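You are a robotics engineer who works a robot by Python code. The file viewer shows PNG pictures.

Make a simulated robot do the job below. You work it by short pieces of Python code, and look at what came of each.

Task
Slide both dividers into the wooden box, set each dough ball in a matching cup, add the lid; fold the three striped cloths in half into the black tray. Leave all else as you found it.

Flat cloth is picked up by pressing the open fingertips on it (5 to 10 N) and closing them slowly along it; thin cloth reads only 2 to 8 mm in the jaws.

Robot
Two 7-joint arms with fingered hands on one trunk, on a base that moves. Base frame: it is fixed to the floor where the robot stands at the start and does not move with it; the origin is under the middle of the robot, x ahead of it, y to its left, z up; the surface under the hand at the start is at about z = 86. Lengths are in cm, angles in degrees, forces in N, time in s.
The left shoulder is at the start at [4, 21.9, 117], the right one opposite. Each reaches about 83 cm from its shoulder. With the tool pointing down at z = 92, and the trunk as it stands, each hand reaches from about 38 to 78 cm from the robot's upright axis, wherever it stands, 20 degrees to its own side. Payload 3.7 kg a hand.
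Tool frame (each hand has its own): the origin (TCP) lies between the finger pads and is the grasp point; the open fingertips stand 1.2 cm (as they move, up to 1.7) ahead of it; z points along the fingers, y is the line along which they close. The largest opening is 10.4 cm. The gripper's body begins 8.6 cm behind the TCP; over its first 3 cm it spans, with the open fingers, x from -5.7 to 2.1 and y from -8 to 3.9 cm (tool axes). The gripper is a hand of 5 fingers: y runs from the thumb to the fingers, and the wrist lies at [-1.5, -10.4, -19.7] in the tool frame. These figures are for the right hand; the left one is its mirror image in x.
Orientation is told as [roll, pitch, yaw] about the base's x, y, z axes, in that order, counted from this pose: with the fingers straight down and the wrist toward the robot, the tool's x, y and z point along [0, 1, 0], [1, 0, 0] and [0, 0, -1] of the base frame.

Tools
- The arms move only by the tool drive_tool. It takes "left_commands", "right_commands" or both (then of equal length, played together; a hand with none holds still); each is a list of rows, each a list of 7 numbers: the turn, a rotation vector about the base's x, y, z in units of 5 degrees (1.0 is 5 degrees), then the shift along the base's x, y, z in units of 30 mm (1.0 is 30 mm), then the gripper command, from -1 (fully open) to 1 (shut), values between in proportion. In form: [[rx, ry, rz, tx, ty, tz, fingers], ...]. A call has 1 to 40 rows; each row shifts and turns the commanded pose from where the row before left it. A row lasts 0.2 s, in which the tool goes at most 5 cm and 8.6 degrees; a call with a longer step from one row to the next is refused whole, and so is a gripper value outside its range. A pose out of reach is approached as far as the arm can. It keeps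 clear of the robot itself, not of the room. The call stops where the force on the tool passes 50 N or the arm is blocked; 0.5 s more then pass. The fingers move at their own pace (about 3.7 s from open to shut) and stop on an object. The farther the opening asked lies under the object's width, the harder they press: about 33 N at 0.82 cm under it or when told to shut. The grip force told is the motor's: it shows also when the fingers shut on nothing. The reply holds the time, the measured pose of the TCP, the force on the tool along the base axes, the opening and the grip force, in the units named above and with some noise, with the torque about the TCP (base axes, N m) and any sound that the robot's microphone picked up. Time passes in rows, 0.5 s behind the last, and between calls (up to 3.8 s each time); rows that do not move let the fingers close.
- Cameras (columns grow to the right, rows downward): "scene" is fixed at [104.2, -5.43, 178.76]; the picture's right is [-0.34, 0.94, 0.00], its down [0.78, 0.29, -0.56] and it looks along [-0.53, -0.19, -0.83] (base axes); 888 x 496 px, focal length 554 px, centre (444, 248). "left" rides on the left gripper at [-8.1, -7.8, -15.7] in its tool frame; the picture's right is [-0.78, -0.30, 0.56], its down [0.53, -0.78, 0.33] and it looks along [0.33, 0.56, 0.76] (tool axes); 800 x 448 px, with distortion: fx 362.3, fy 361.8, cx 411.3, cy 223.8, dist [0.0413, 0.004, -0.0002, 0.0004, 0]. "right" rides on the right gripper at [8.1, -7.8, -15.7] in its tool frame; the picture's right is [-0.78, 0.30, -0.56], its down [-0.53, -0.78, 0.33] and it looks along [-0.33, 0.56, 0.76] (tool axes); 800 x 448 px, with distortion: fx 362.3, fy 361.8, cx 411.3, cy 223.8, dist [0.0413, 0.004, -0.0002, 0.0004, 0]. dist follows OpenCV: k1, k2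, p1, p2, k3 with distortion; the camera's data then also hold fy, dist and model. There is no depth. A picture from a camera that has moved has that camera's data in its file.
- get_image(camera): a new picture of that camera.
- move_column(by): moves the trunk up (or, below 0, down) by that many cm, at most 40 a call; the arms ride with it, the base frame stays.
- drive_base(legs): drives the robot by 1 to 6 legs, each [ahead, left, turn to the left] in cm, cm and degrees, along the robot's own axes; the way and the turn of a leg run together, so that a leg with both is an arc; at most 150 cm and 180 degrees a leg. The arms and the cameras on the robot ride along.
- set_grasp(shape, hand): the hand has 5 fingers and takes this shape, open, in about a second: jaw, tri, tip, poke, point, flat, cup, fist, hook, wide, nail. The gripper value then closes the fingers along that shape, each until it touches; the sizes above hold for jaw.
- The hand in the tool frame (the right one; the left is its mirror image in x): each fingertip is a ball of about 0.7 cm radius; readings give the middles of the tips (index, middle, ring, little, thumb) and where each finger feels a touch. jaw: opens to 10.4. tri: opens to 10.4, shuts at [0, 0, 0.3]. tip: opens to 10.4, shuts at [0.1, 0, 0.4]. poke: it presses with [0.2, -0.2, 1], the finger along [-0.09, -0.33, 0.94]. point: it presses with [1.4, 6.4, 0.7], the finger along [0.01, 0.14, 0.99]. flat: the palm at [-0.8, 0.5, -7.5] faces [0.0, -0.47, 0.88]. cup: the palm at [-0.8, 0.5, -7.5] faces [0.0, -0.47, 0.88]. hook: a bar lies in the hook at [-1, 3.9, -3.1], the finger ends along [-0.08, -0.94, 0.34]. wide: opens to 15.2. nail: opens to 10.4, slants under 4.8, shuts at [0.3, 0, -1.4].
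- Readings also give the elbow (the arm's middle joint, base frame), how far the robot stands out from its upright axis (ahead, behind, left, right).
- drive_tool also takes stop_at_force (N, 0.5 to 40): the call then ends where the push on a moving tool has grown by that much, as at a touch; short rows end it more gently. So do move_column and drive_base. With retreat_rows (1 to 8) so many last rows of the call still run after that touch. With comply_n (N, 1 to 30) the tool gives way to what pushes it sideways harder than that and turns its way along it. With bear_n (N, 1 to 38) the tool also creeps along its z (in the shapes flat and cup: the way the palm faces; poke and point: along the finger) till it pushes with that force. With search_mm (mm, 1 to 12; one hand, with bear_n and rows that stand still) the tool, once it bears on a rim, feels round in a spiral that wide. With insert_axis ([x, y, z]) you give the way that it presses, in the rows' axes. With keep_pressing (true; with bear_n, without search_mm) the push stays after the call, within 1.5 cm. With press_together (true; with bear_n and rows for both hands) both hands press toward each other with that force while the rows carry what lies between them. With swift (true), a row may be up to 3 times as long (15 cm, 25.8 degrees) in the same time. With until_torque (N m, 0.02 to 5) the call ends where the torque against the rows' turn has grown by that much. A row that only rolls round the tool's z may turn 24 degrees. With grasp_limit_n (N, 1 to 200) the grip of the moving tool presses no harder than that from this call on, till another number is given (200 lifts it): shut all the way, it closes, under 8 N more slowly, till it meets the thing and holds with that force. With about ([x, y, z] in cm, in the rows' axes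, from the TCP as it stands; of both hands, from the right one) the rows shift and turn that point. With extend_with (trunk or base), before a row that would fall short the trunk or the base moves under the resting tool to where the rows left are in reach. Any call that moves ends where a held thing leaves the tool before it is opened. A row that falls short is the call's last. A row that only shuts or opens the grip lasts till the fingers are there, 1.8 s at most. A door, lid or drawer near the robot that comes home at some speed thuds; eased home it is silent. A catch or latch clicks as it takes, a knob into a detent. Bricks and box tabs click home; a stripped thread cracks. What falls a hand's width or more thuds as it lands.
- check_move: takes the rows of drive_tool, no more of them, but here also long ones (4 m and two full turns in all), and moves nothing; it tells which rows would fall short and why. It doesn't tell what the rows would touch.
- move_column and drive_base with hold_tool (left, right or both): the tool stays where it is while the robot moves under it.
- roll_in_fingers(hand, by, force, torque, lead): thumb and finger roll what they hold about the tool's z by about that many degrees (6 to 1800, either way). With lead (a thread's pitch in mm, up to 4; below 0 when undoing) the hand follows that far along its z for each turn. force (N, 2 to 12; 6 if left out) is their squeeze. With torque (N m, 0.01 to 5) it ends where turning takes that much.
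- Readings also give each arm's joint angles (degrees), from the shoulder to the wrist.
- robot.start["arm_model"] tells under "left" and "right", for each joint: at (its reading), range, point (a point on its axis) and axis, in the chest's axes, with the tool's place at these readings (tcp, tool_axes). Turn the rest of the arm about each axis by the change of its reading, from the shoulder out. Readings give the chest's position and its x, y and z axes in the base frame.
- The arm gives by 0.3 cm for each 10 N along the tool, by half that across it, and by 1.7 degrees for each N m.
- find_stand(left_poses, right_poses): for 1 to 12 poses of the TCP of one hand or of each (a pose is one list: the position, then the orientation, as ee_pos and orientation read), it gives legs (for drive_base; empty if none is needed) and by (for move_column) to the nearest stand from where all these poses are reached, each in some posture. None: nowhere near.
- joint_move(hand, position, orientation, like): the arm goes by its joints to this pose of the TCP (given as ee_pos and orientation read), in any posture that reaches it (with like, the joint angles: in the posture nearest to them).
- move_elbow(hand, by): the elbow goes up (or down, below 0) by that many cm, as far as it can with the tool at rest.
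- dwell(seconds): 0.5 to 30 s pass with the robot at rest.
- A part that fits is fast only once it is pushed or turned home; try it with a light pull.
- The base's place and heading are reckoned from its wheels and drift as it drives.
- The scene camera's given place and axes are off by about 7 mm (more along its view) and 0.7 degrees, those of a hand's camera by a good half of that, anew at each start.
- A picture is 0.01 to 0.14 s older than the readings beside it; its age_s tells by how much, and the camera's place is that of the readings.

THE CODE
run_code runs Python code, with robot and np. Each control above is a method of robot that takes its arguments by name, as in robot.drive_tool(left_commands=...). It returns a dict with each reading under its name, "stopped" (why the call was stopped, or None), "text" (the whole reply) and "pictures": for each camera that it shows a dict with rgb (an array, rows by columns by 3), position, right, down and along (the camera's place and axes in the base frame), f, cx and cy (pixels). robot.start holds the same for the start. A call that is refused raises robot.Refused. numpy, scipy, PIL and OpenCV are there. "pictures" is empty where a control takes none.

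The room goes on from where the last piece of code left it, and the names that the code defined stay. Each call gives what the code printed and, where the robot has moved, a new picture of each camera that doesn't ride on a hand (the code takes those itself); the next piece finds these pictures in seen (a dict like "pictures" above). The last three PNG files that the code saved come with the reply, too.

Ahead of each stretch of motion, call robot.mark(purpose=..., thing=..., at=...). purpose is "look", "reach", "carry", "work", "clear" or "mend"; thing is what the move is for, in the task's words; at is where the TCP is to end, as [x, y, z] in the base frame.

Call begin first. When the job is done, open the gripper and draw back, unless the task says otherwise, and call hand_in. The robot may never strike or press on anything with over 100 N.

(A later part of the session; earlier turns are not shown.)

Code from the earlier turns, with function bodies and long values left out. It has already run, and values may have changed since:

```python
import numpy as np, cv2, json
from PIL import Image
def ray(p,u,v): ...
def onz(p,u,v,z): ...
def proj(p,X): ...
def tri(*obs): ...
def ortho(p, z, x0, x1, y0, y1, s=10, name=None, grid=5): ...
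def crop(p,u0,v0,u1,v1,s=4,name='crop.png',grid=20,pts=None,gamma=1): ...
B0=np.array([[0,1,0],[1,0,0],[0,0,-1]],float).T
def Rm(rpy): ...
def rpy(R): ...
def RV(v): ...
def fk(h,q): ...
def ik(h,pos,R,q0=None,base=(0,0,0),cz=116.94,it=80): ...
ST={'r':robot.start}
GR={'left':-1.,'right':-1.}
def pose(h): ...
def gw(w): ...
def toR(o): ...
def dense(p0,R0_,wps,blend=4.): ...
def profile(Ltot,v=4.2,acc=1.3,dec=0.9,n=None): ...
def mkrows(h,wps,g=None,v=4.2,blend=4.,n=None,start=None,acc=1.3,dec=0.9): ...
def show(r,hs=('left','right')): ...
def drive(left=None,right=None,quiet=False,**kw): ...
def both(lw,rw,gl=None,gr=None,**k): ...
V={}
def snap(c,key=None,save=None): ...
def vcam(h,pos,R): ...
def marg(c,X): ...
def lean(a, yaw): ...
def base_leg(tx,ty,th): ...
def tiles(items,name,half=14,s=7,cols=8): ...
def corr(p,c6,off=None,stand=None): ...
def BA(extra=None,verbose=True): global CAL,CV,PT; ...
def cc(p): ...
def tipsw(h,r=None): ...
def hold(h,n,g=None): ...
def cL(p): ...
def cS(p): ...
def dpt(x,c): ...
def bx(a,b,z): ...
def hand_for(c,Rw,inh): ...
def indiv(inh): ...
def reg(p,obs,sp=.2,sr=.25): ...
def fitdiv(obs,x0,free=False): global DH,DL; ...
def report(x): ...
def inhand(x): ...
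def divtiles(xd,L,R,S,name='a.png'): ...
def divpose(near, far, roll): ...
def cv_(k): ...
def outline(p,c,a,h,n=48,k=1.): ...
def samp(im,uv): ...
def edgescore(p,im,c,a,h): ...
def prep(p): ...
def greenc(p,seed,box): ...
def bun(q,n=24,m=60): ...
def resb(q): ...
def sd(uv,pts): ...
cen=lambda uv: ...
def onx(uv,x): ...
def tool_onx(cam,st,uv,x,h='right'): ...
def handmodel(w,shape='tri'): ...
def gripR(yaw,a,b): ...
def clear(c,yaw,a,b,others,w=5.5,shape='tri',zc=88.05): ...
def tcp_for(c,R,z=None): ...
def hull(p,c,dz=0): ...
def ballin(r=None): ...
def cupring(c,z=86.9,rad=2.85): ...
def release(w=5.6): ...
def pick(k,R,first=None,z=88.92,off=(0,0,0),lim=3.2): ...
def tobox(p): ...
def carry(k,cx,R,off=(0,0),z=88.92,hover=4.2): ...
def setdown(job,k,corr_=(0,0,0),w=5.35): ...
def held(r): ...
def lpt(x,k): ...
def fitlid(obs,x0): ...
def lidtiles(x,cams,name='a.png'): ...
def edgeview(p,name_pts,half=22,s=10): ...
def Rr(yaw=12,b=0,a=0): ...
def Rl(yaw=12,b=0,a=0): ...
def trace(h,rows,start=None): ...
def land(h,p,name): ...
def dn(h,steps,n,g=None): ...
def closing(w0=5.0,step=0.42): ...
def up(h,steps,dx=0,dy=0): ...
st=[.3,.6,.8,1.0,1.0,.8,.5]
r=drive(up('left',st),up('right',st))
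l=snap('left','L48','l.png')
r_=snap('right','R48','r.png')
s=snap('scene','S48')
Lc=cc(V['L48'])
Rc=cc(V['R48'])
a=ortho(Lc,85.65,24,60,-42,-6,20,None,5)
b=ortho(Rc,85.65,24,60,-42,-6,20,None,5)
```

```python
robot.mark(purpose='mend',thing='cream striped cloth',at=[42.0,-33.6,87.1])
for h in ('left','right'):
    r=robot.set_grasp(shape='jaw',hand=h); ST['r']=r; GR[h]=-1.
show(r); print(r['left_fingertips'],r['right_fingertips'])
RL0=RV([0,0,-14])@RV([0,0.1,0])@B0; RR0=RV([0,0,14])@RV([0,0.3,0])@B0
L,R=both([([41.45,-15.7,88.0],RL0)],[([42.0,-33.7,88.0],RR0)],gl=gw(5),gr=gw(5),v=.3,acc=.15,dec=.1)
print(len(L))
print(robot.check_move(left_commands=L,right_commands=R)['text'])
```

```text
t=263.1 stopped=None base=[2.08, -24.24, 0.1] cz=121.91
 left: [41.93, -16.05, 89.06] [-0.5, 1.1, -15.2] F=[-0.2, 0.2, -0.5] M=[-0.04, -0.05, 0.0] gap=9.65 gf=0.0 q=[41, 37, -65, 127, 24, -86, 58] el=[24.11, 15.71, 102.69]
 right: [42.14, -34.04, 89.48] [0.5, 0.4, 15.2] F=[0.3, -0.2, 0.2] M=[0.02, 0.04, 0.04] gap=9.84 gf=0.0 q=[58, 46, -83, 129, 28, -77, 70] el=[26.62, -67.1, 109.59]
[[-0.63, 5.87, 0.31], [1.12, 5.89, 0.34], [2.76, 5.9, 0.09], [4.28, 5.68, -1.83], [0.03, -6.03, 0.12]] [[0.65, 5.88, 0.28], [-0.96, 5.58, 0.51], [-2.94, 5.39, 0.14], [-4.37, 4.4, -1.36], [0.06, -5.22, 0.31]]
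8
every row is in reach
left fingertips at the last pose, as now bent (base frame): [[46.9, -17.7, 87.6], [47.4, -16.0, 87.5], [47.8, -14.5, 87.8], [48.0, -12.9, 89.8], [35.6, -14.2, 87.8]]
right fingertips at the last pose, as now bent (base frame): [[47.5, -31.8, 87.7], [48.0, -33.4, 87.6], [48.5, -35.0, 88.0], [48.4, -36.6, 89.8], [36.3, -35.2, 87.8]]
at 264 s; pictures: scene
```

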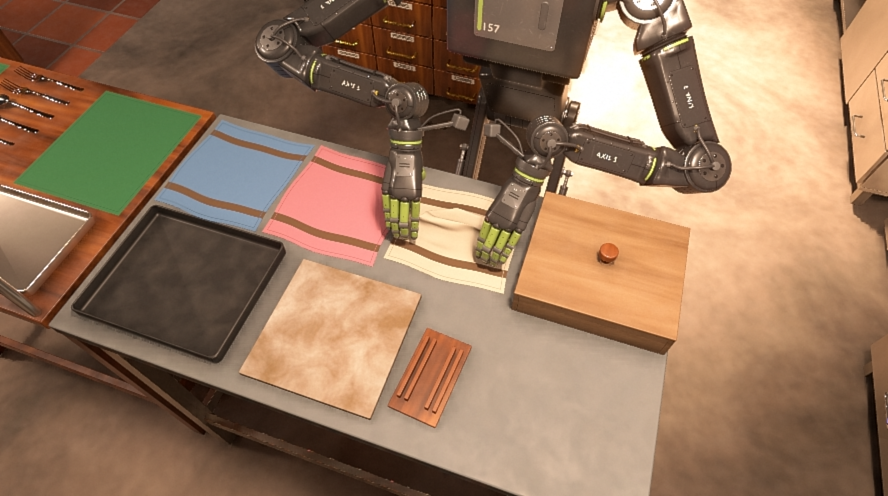

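```python
RL0=RV([0,0,-15])@RV([0,0.1,0])@B0; RR0=RV([0,0,15])@RV([0,0.3,0])@B0
L,R=both([([41.45,-15.7,87.9],RL0)],[([42.0,-33.7,87.9],RR0)],gl=gw(5),gr=gw(5),v=.25,acc=.15,dec=.1)
r=drive(L,R,grasp_limit_n=7.5)
l=snap('left','L49'); r_=snap('right','R49')
r=drive(dn('left',[.3,.2],7),dn('right',[.3,.2],7),bear_n=6)
print(r['left_fingertips'],r['right_fingertips'])
l=snap('left','L50'); r_=snap('right','R50')
a=crop(l,300,170,580,448,3,'c.png',0,gamma=.6); b=crop(r_,260,170,540,448,3,'c.png',0,gamma=.7)
Image.fromarray(np.hstack([a,b])).save('c.png')
```

```text
t=267.9 stopped=None base=[2.08, -24.24, 0.1] cz=121.91
 left: [41.44, -15.69, 87.81] [-0.3, 0.1, -15.2] F=[-0.1, -0.1, -0.2] M=[0.0, -0.02, 0.01] gap=4.91 gf=0.0 q=[39, 38, -66, 128, 20, -84, 59] el=[23.1, 16.21, 102.31]
 right: [41.96, -33.7, 87.97] [0.0, 0.4, 15.2] F=[0.2, -0.2, 0.2] M=[0.03, 0.04, 0.04] gap=5.01 gf=0.2 q=[56, 44, -84, 128, 26, -77, 71] el=[26.51, -66.6, 108.69]
t=269.8 stopped=None base=[2.08, -24.24, 0.1] cz=121.91
 left: [41.48, -15.67, 87.06] [-0.3, 0.0, -15.2] F=[-1.6, 1.2, 6.1] M=[0.01, -0.03, -0.02] gap=5.02 gf=0.0 q=[38, 38, -66, 126, 20, -82, 59] el=[22.81, 16.2, 102.0]
 right: [41.92, -33.71, 87.11] [0.0, 0.2, 15.2] F=[-0.6, -1.3, 5.8] M=[0.01, 0.02, 0.05] gap=5.01 gf=0.0 q=[55, 44, -84, 127, 24, -76, 71] el=[26.3, -66.59, 108.31]
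 left_mean force: [-1.14, 1.02, 6.78]
 right_mean force: [-0.08, -1.4, 6.27]
[[-0.58, 3.22, 0.43], [1.13, 3.2, 0.42], [2.71, 3.29, 0.0], [4.25, 3.35, -1.2], [0.02, -3.27, 0.36]] [[0.53, 3.13, 0.38], [-1.06, 3.23, 0.42], [-2.83, 3.37, 0.0], [-4.23, 3.51, -1.22], [-0.06, -3.27, 0.41]]
at 270 s; pictures: scene, c.png
```

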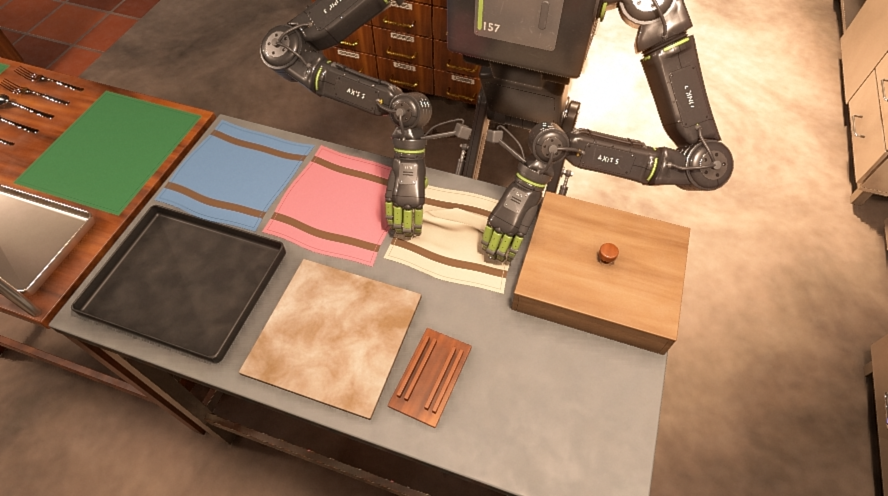

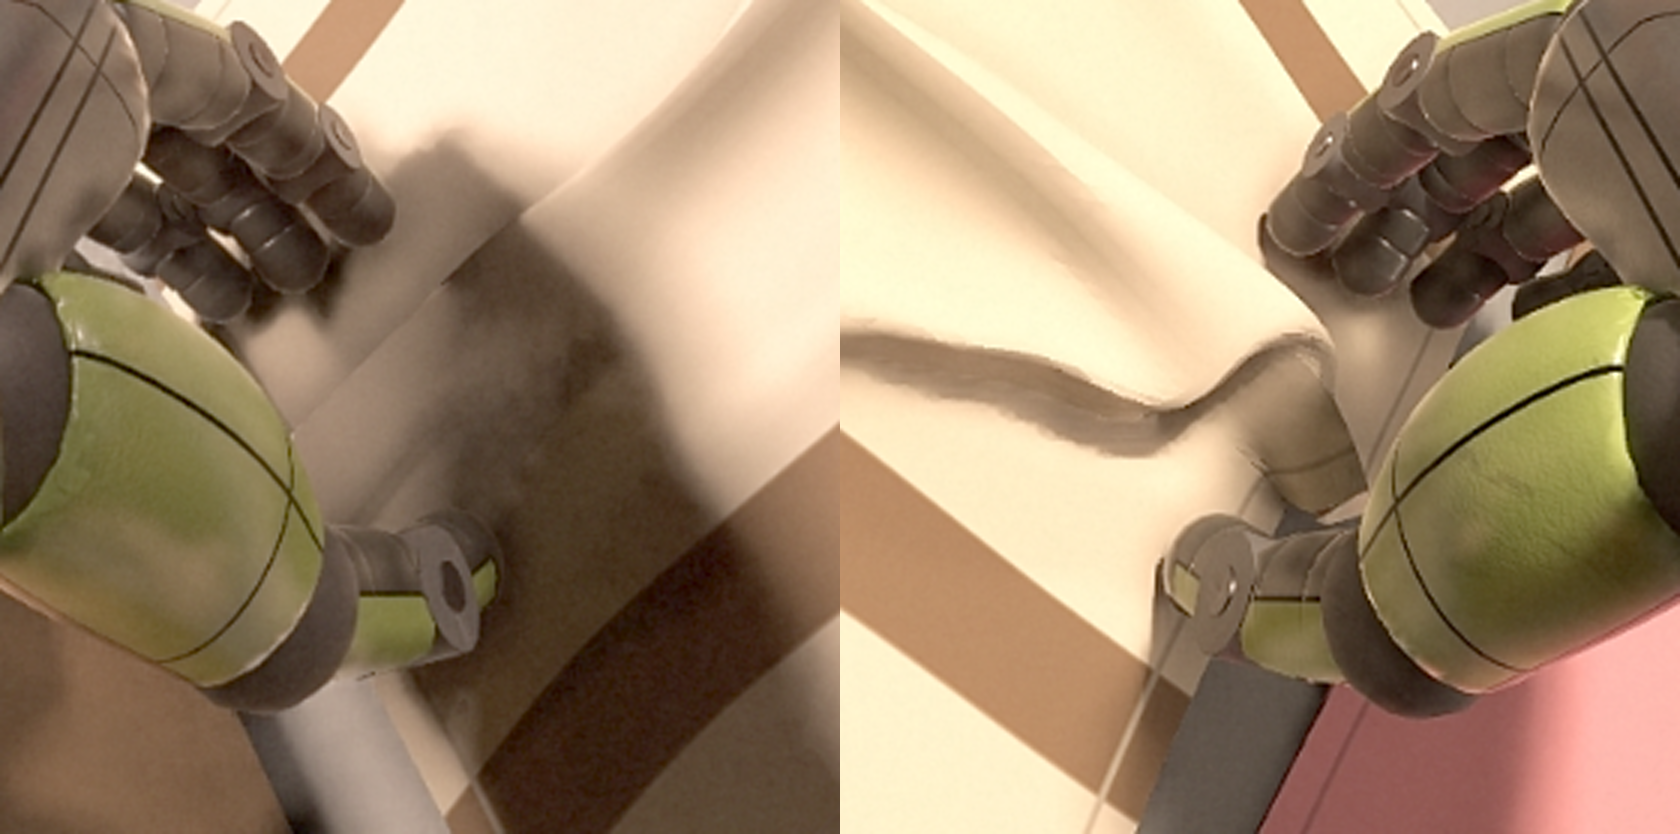

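```python
robot.mark(purpose='reach',thing='cream striped cloth',at=[42.0,-33.7,87.1])
r=drive(hold('left',10,1.0),hold('right',10,1.0),bear_n=5,grasp_limit_n=7.5)
print(r['left_fingertips'],r['right_fingertips'])
l=snap('left','L51'); r_=snap('right','R51')
def look2(l,r_,name='c.png'):
    a=crop(l,300,170,580,448,3,name,0,gamma=.6); b=crop(r_,260,170,540,448,3,name,0,gamma=.7)
    Image.fromarray(np.hstack([a,b])).save(name)
look2(l,r_)
```

```text
t=274.7 stopped=None base=[2.08, -24.24, 0.1] cz=121.9
 left: [41.58, -15.66, 87.05] [0.1, -0.4, -15.1] F=[2.1, -0.4, 5.6] M=[0.04, -0.06, 0.0] gap=0.2 gf=7.4 q=[38, 38, -67, 127, 19, -83, 59] el=[22.8, 16.11, 101.92]
 right: [41.92, -33.62, 87.11] [0.1, 0.2, 15.3] F=[-0.3, -0.3, 4.4] M=[0.09, 0.03, 0.06] gap=0.64 gf=7.5 q=[55, 44, -84, 127, 24, -76, 71] el=[26.3, -66.51, 108.2]
 left_mean force: [1.98, -1.03, 5.26]
 right_mean force: [-0.27, 0.25, 4.34]
[[-0.56, 0.34, 0.36], [1.06, 0.28, 0.4], [2.73, -0.03, 0.09], [4.25, 0.26, -1.21], [-0.09, -1.15, 0.2]] [[0.58, 0.89, 0.43], [-1.03, 2.19, 0.26], [-2.81, 1.07, 0.04], [-4.37, 1.17, -1.18], [-0.08, -0.38, 0.34]]
at 275 s; pictures: scene, c.png
```

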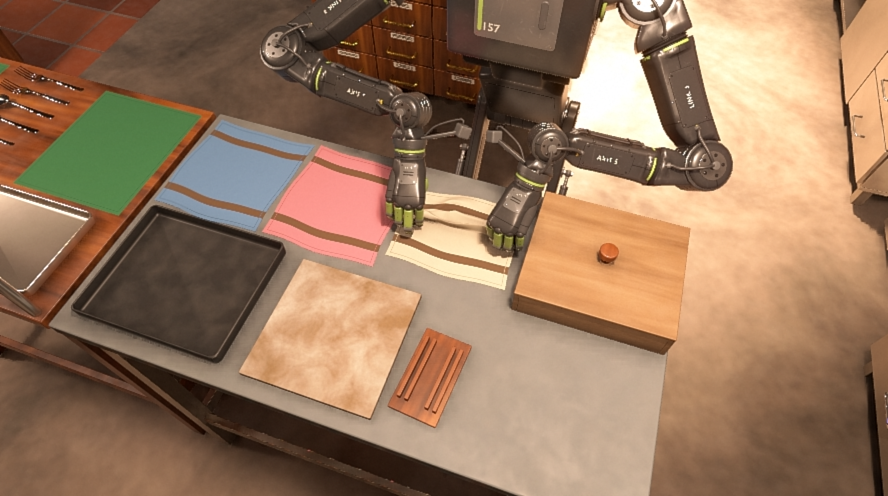

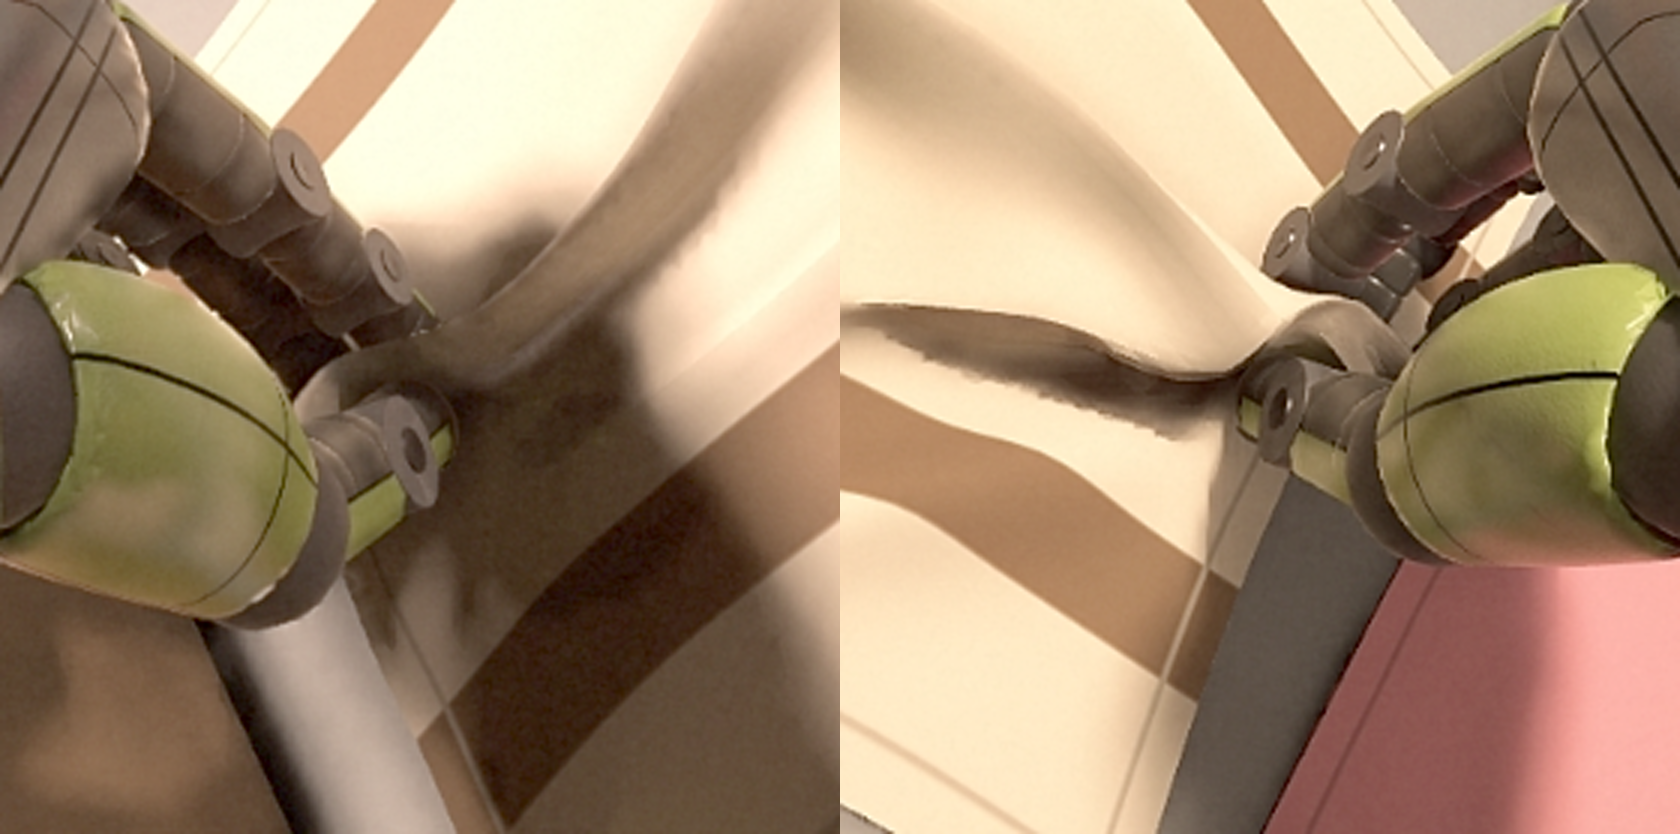

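```python
robot.mark(purpose='work',thing='cream striped cloth',at=[42.0,-33.7,93.0])
st=[.3,.6,.8,1.0,1.2,1.2,.9]
r=drive(up('left',st),up('right',st))
print(r['left_fingertips'],r['right_fingertips'])
l=snap('left','L52','l.png'); r_=snap('right','R52','r.png')
```

```text
t=276.7 stopped=None base=[2.08, -24.24, 0.1] cz=121.91
 left: [41.37, -15.67, 92.75] [0.0, -0.1, -15.1] F=[-0.1, 0.0, -0.5] M=[-0.08, -0.03, -0.01] gap=0.0 gf=7.2 q=[44, 37, -62, 132, 27, -92, 58] el=[24.99, 15.6, 103.49]
 right: [41.96, -33.74, 92.86] [0.0, 0.4, 15.2] F=[0.4, 0.0, 0.3] M=[0.03, 0.08, 0.04] gap=0.64 gf=7.5 q=[60, 45, -79, 132, 33, -83, 70] el=[27.49, -66.81, 110.52]
[[-0.56, 0.34, 0.36], [1.08, -0.02, 0.38], [2.73, -0.03, 0.09], [4.25, 0.26, -1.21], [-0.09, -1.15, 0.2]] [[0.58, 0.89, 0.43], [-1.03, 2.19, 0.26], [-2.81, 1.07, 0.04], [-4.37, 1.17, -1.18], [-0.1, -0.42, 0.22]]
at 277 s; pictures: scene, l.png, r.png
```

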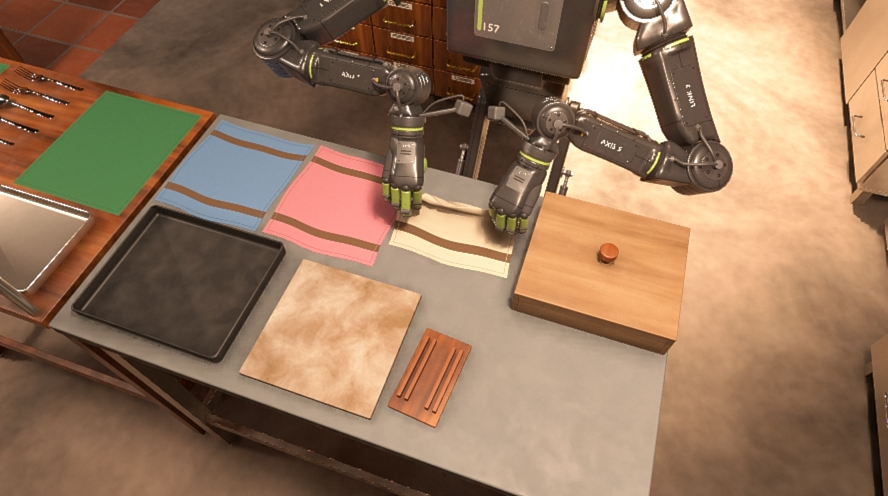

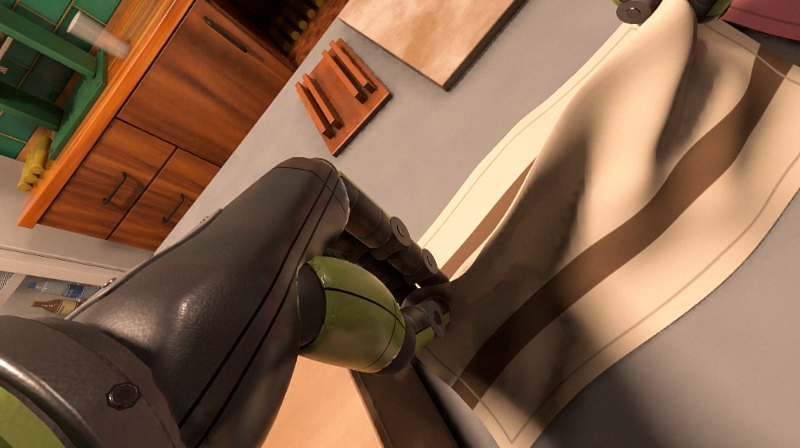

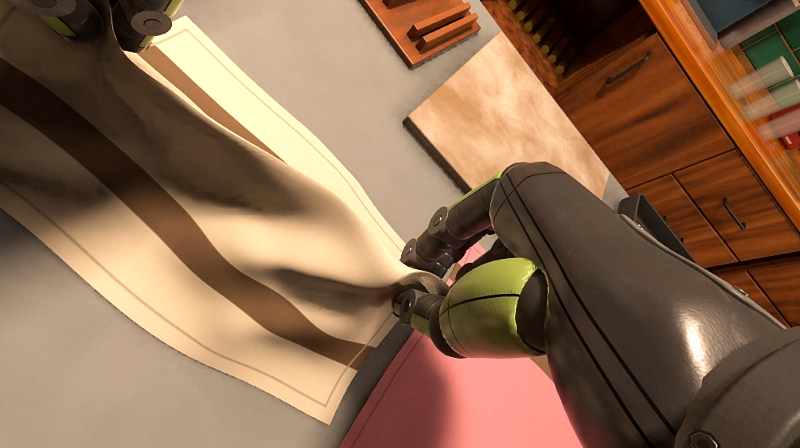

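```python
Lc=cc(V['L52']); Rc=cc(V['R52'])
a=ortho(Lc,85.65,28,56,-42,-6,20,None,5); b=ortho(Rc,85.65,28,56,-42,-6,20,None,5)
Image.fromarray(np.hstack([a,b])).save('o2.png')
s=snap('scene','S52')
ortho(cS(s),85.65,24,60,-42,-6,20,'o.png',5);
crop(s,370,160,550,310,6,'c.png',0);
```

```text
at 277 s; pictures: o2.png, o.png, c.png
```

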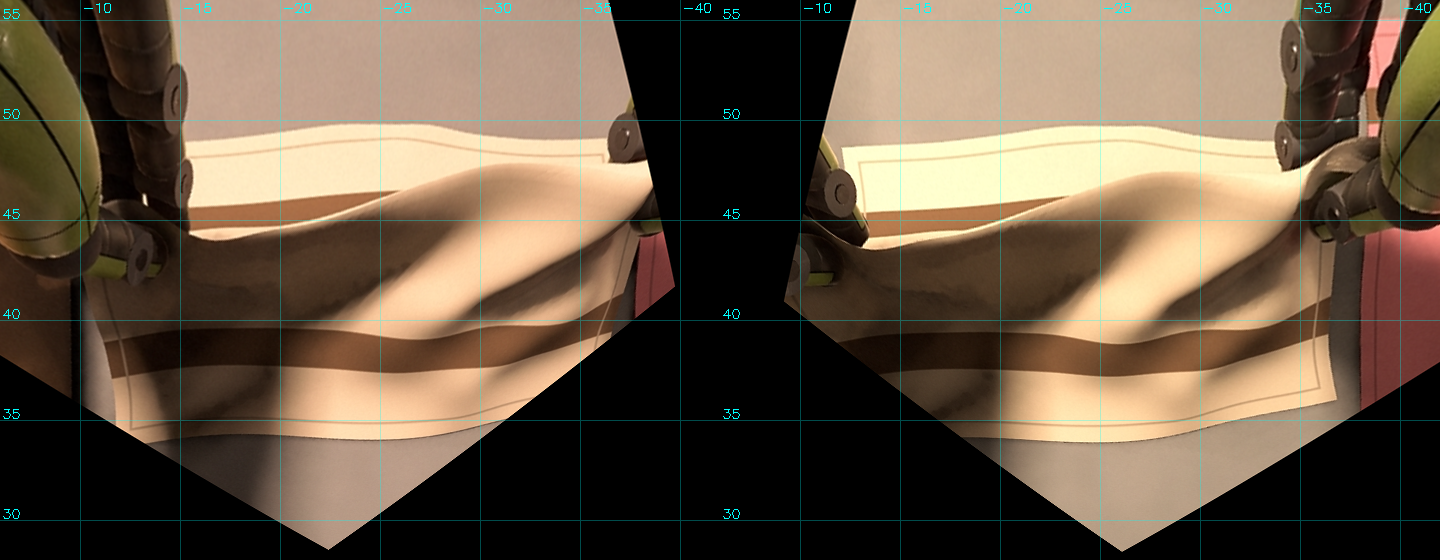

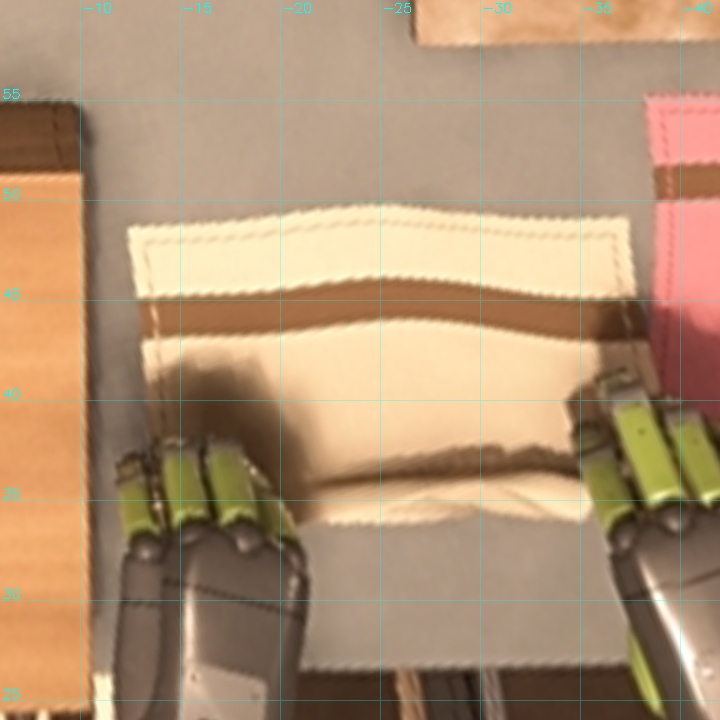

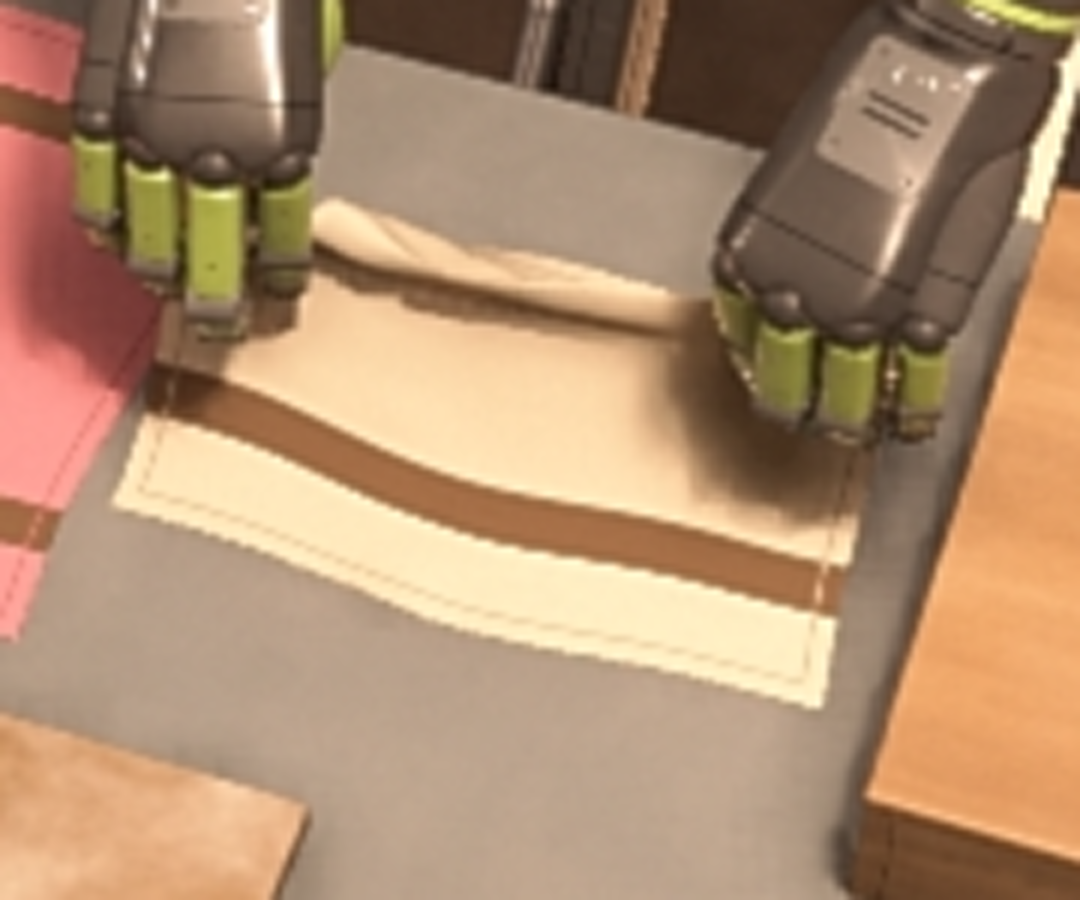

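```python
robot.mark(purpose='carry',thing='cream striped cloth',at=[52,-74,103])
def Rh(h,b,yaw=15): return RV([0,b,0])@RV([0,0,-yaw if h=='left' else yaw])@B0
lw=[([43,-15.6,98.5],Rh('left',-6)),([52,-15.4,103],Rh('left',-18))]
rw=[([43.4,-33.9,98.5],Rh('right',-6)),([52,-34.2,103],Rh('right',-18))]
L,R=both(lw,rw,v=1.8,acc=.5,dec=.4)
print(len(L),robot.check_move(left_commands=L,right_commands=R)['text'][:60])
r=drive(L,R)
print(r['left_fingertips'],r['right_fingertips'])
l=snap('left','L53','l.png'); r_=snap('right','R53','r.png')
```

```text
13 every row is in reach
left fingertips at the last pose, as n
t=279.9 stopped=None base=[2.08, -24.24, 0.1] cz=121.94
 left: [52.06, -15.41, 103.03] [4.7, -17.3, -15.4] F=[-0.3, -2.0, -0.1] M=[-0.03, -0.04, 0.03] gap=0.0 gf=7.4 q=[55, 35, -57, 125, 23, -87, 52] el=[28.9, 14.6, 107.41]
 right: [52.01, -34.11, 103.03] [-4.8, -17.4, 15.6] F=[0.2, 1.5, 0.3] M=[0.04, 0.09, 0.08] gap=0.64 gf=7.4 q=[71, 44, -75, 126, 29, -79, 64] el=[29.51, -66.4, 114.5]
[[-0.56, 0.34, 0.36], [1.08, -0.02, 0.38], [2.73, -0.03, 0.09], [4.25, 0.26, -1.21], [-0.09, -1.15, 0.2]] [[0.58, 0.89, 0.43], [-1.03, 2.19, 0.26], [-2.81, 1.07, 0.04], [-4.37, 1.17, -1.18], [-0.1, -0.42, 0.22]]
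at 281 s; pictures: scene, l.png, r.png
```

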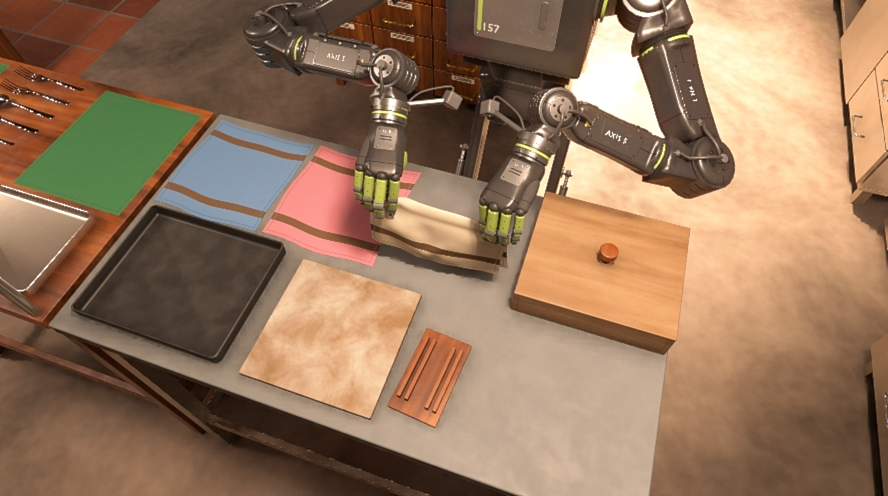

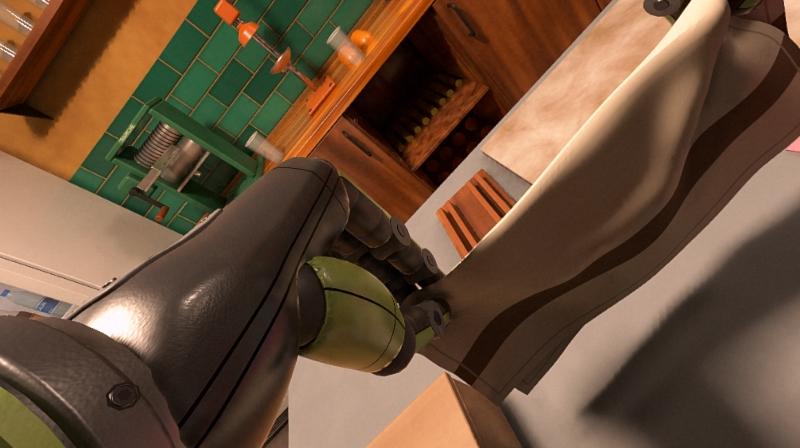

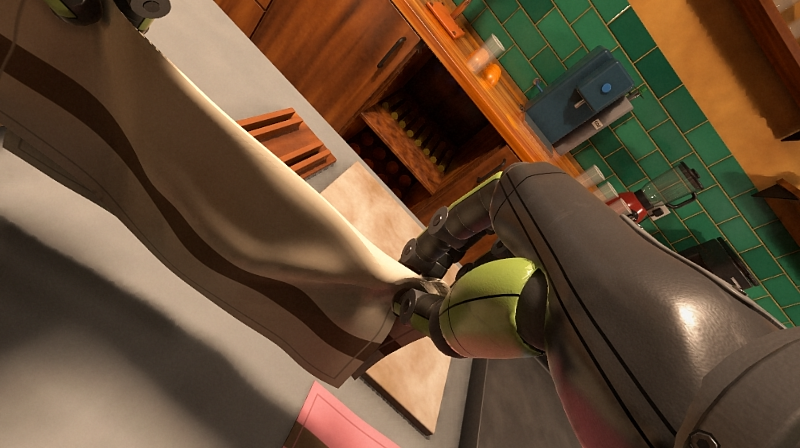

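```python
leg=base_leg(3,-64,0); print(leg)
r=robot.drive_base(legs=[leg]); ST['r']=r; show(r)
print(r['left_fingertips'],r['right_fingertips'])
l=snap('left','L54','l.png'); r_=snap('right','R54','r.png')
```

```text
[0.885302620930319, -39.7607927584649, -0.1]
t=284.1 stopped=None base=[3.17, -63.37, -0.1] cz=121.92
 left: [53.1, -54.82, 102.98] [4.7, -17.3, -15.6] F=[-0.2, -1.9, 0.0] M=[-0.03, -0.03, 0.03] gap=0.0 gf=7.0 q=[55, 35, -57, 125, 23, -87, 52] el=[30.09, -24.61, 107.4]
 right: [52.99, -73.49, 103.02] [-4.7, -17.4, 15.4] F=[0.3, 1.8, 0.6] M=[0.0, 0.12, 0.04] gap=0.64 gf=8.1 q=[71, 44, -75, 126, 29, -79, 64] el=[30.31, -105.61, 114.51]
[[-0.56, 0.34, 0.36], [1.08, -0.02, 0.38], [2.73, -0.03, 0.09], [4.25, 0.26, -1.21], [-0.09, -1.15, 0.2]] [[0.58, 0.89, 0.43], [-1.03, 2.19, 0.26], [-2.81, 1.07, 0.04], [-4.37, 1.17, -1.18], [-0.1, -0.42, 0.22]]
at 284 s; pictures: scene, l.png, r.png
```

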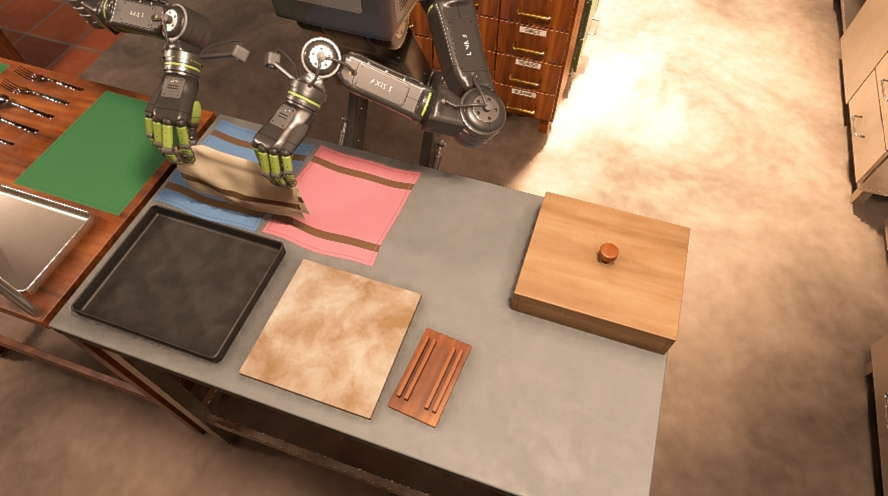

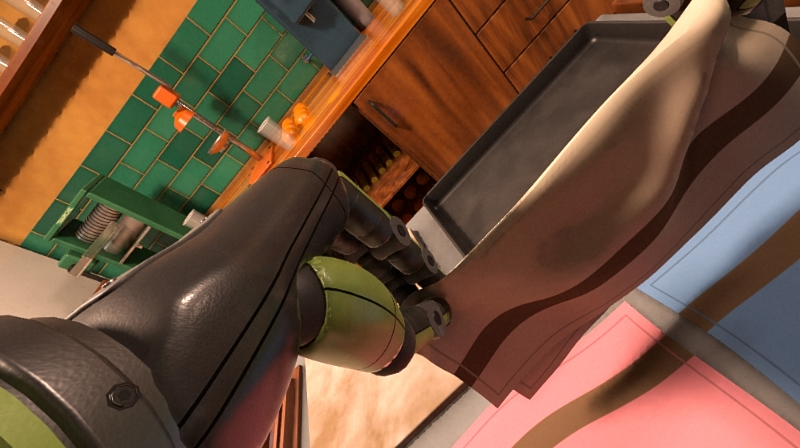

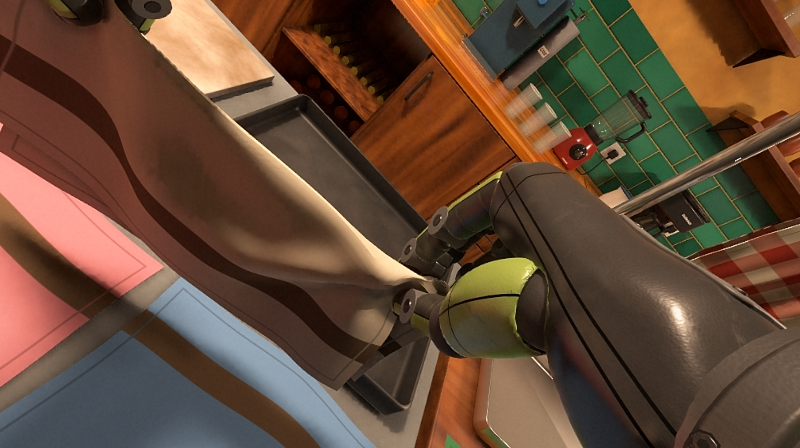

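```python
s=snap('scene','S54')
crop(l,440,260,700,448,4,'c.png',20,gamma=.7)
crop(r_,120,220,440,448,4,'c2.png',20,gamma=.7)
crop(s,160,130,330,260,6,'c3.png',10)
S=cS(V['S39'])
Rc=cc(r_);Lc=cc(l)
print('blFL',onz(Rc,181,277,85.63),onz(Lc,637,289,85.63),PT['blFL'])
print('pkFR',onz(Rc,164,268,85.63),onz(Lc,624,301,85.63),onz(S,262,232,85.63))
```

```text
blFL [ 55.17649016 -63.61167545  85.63      ] [ 55.14173187 -63.30560994  85.63      ] [ 55.4258637  -64.52892432  85.60649407]
pkFR [ 54.86722873 -62.34781152  85.63      ] [ 55.08535637 -61.99378424  85.63      ] [ 55.34754486 -63.14543228  85.63      ]
at 284 s; pictures: c.png, c2.png, c3.png
```

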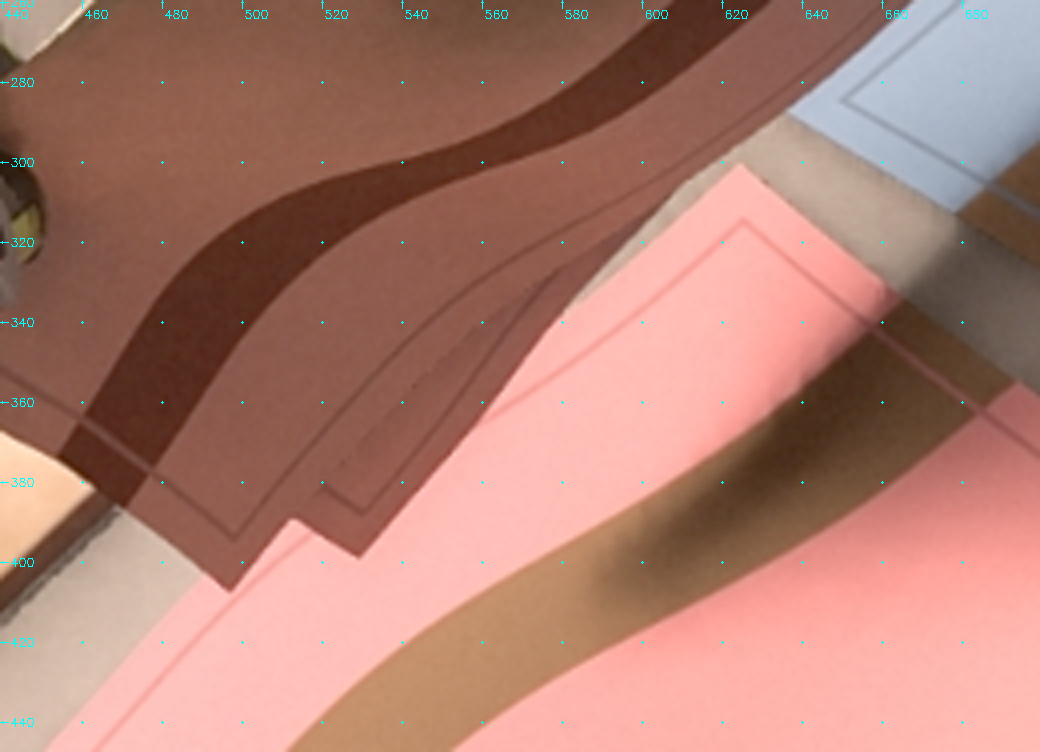

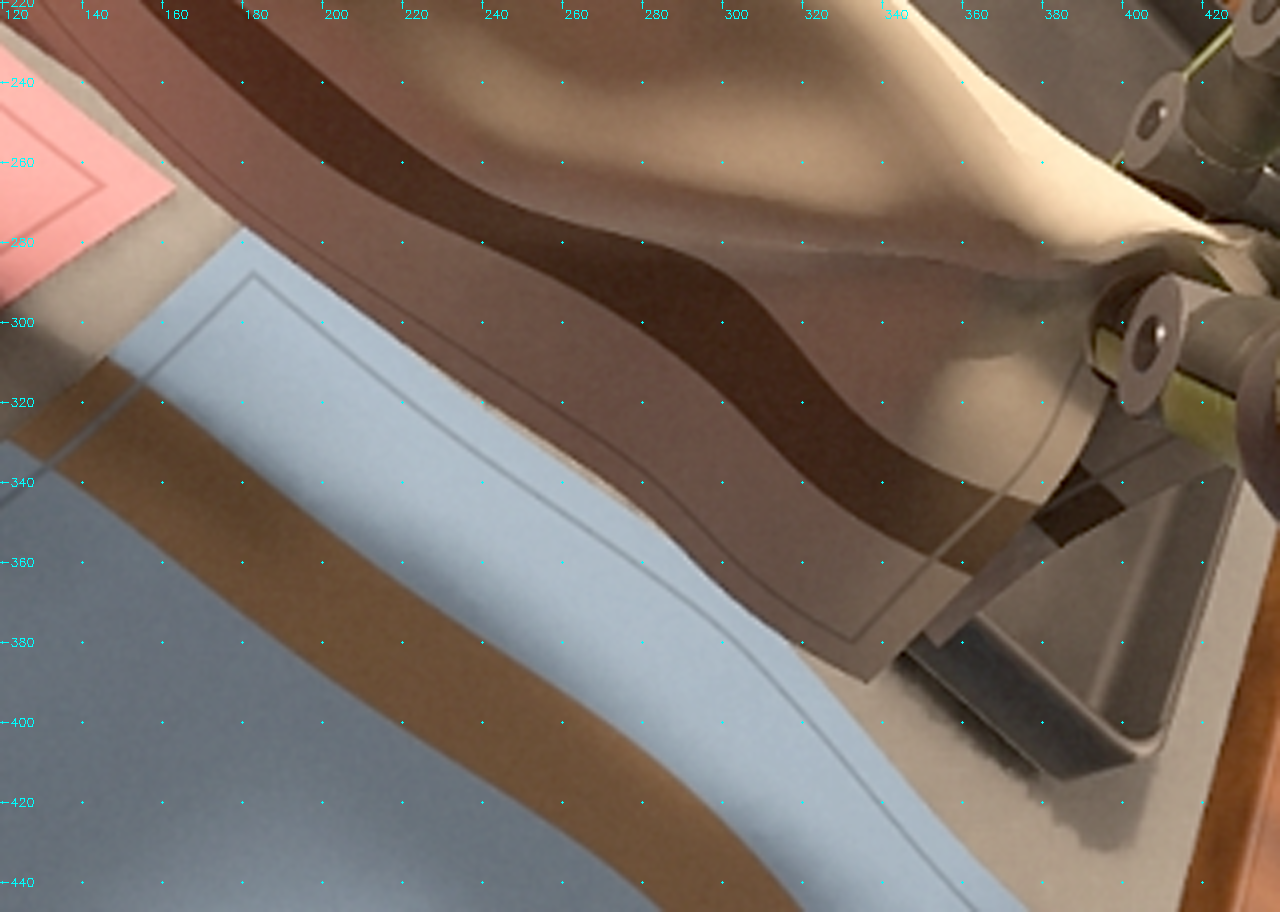

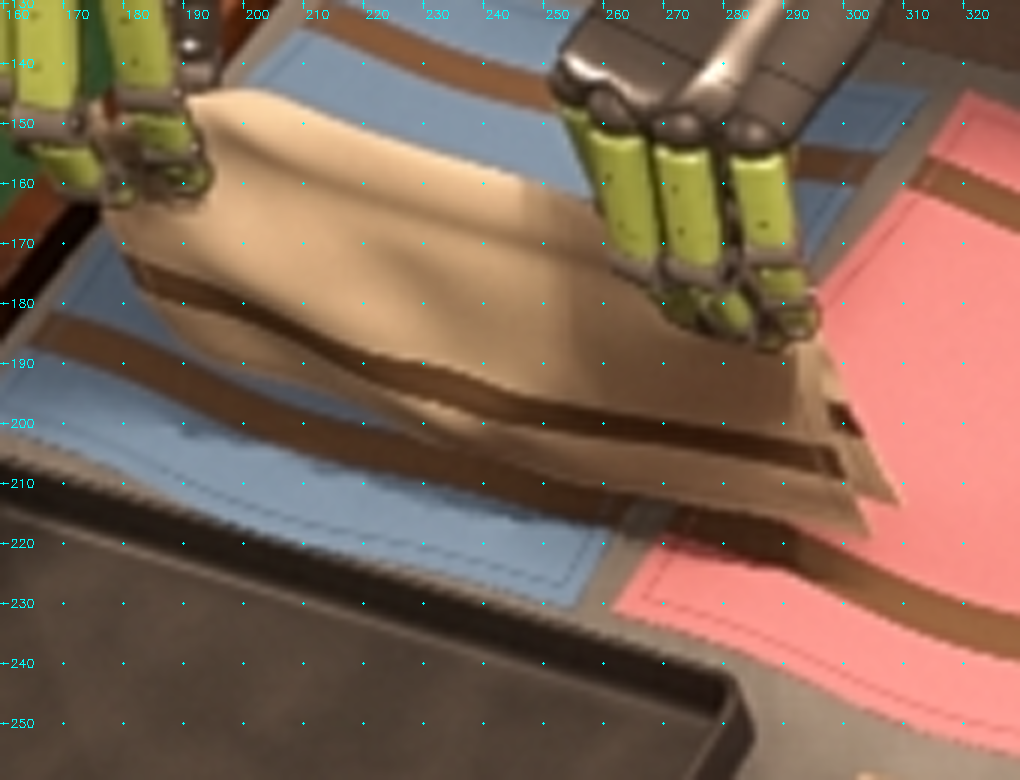

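```python
S=cS(V['S54'])
PT['pkFR']=onz(S,261.3,231.3,85.61); print(PT['pkFR'],onz(S,255.2,230.3,85.61))
crop(V['L54'],400,0,720,280,3,'c.png',20,gamma=.6); crop(V['R54'],180,40,460,300,4,'c2.png',20,gamma=.6); crop(V['S54'],60,195,430,425,3,'c3.png',20,gamma=.6)
Rc,oR=reg(cc(V['R54']),[('blFL',(180.3,276.3)),('pkFR',(163.3,266.3))],sp=1.,sr=.3)
Lc,oL=reg(cc(V['L54']),[('blFL',(636.3,287.3)),('pkFR',(624.3,300.3))],sp=1.,sr=.3)
print('near layer left corner',tri((Lc,497,407),(S,309.5,213.5)),'far layer',tri((Lc,529,398.5),(S,304,219)))
```

```text
[ 55.23021717 -63.38603082  85.61      ] [ 55.43984571 -64.70958734  85.61      ]
reg [ 0.8  -0.9  -0.99 -0.04 -0.01 -0.04] [-1.1 -0.4  1.   0.4]
reg [ 0.5  -1.27 -0.69 -0.05 -0.01 -0.  ] [-1.   0.5  1.  -0.6]
near layer left corner (array([ 51.76, -52.63,  92.2 ]), [0.1, 0.1]) far layer (array([ 52.02, -54.13,  90.06]), [0.03, 0.03])
at 284 s; pictures: c.png, c2.png, c3.png
```

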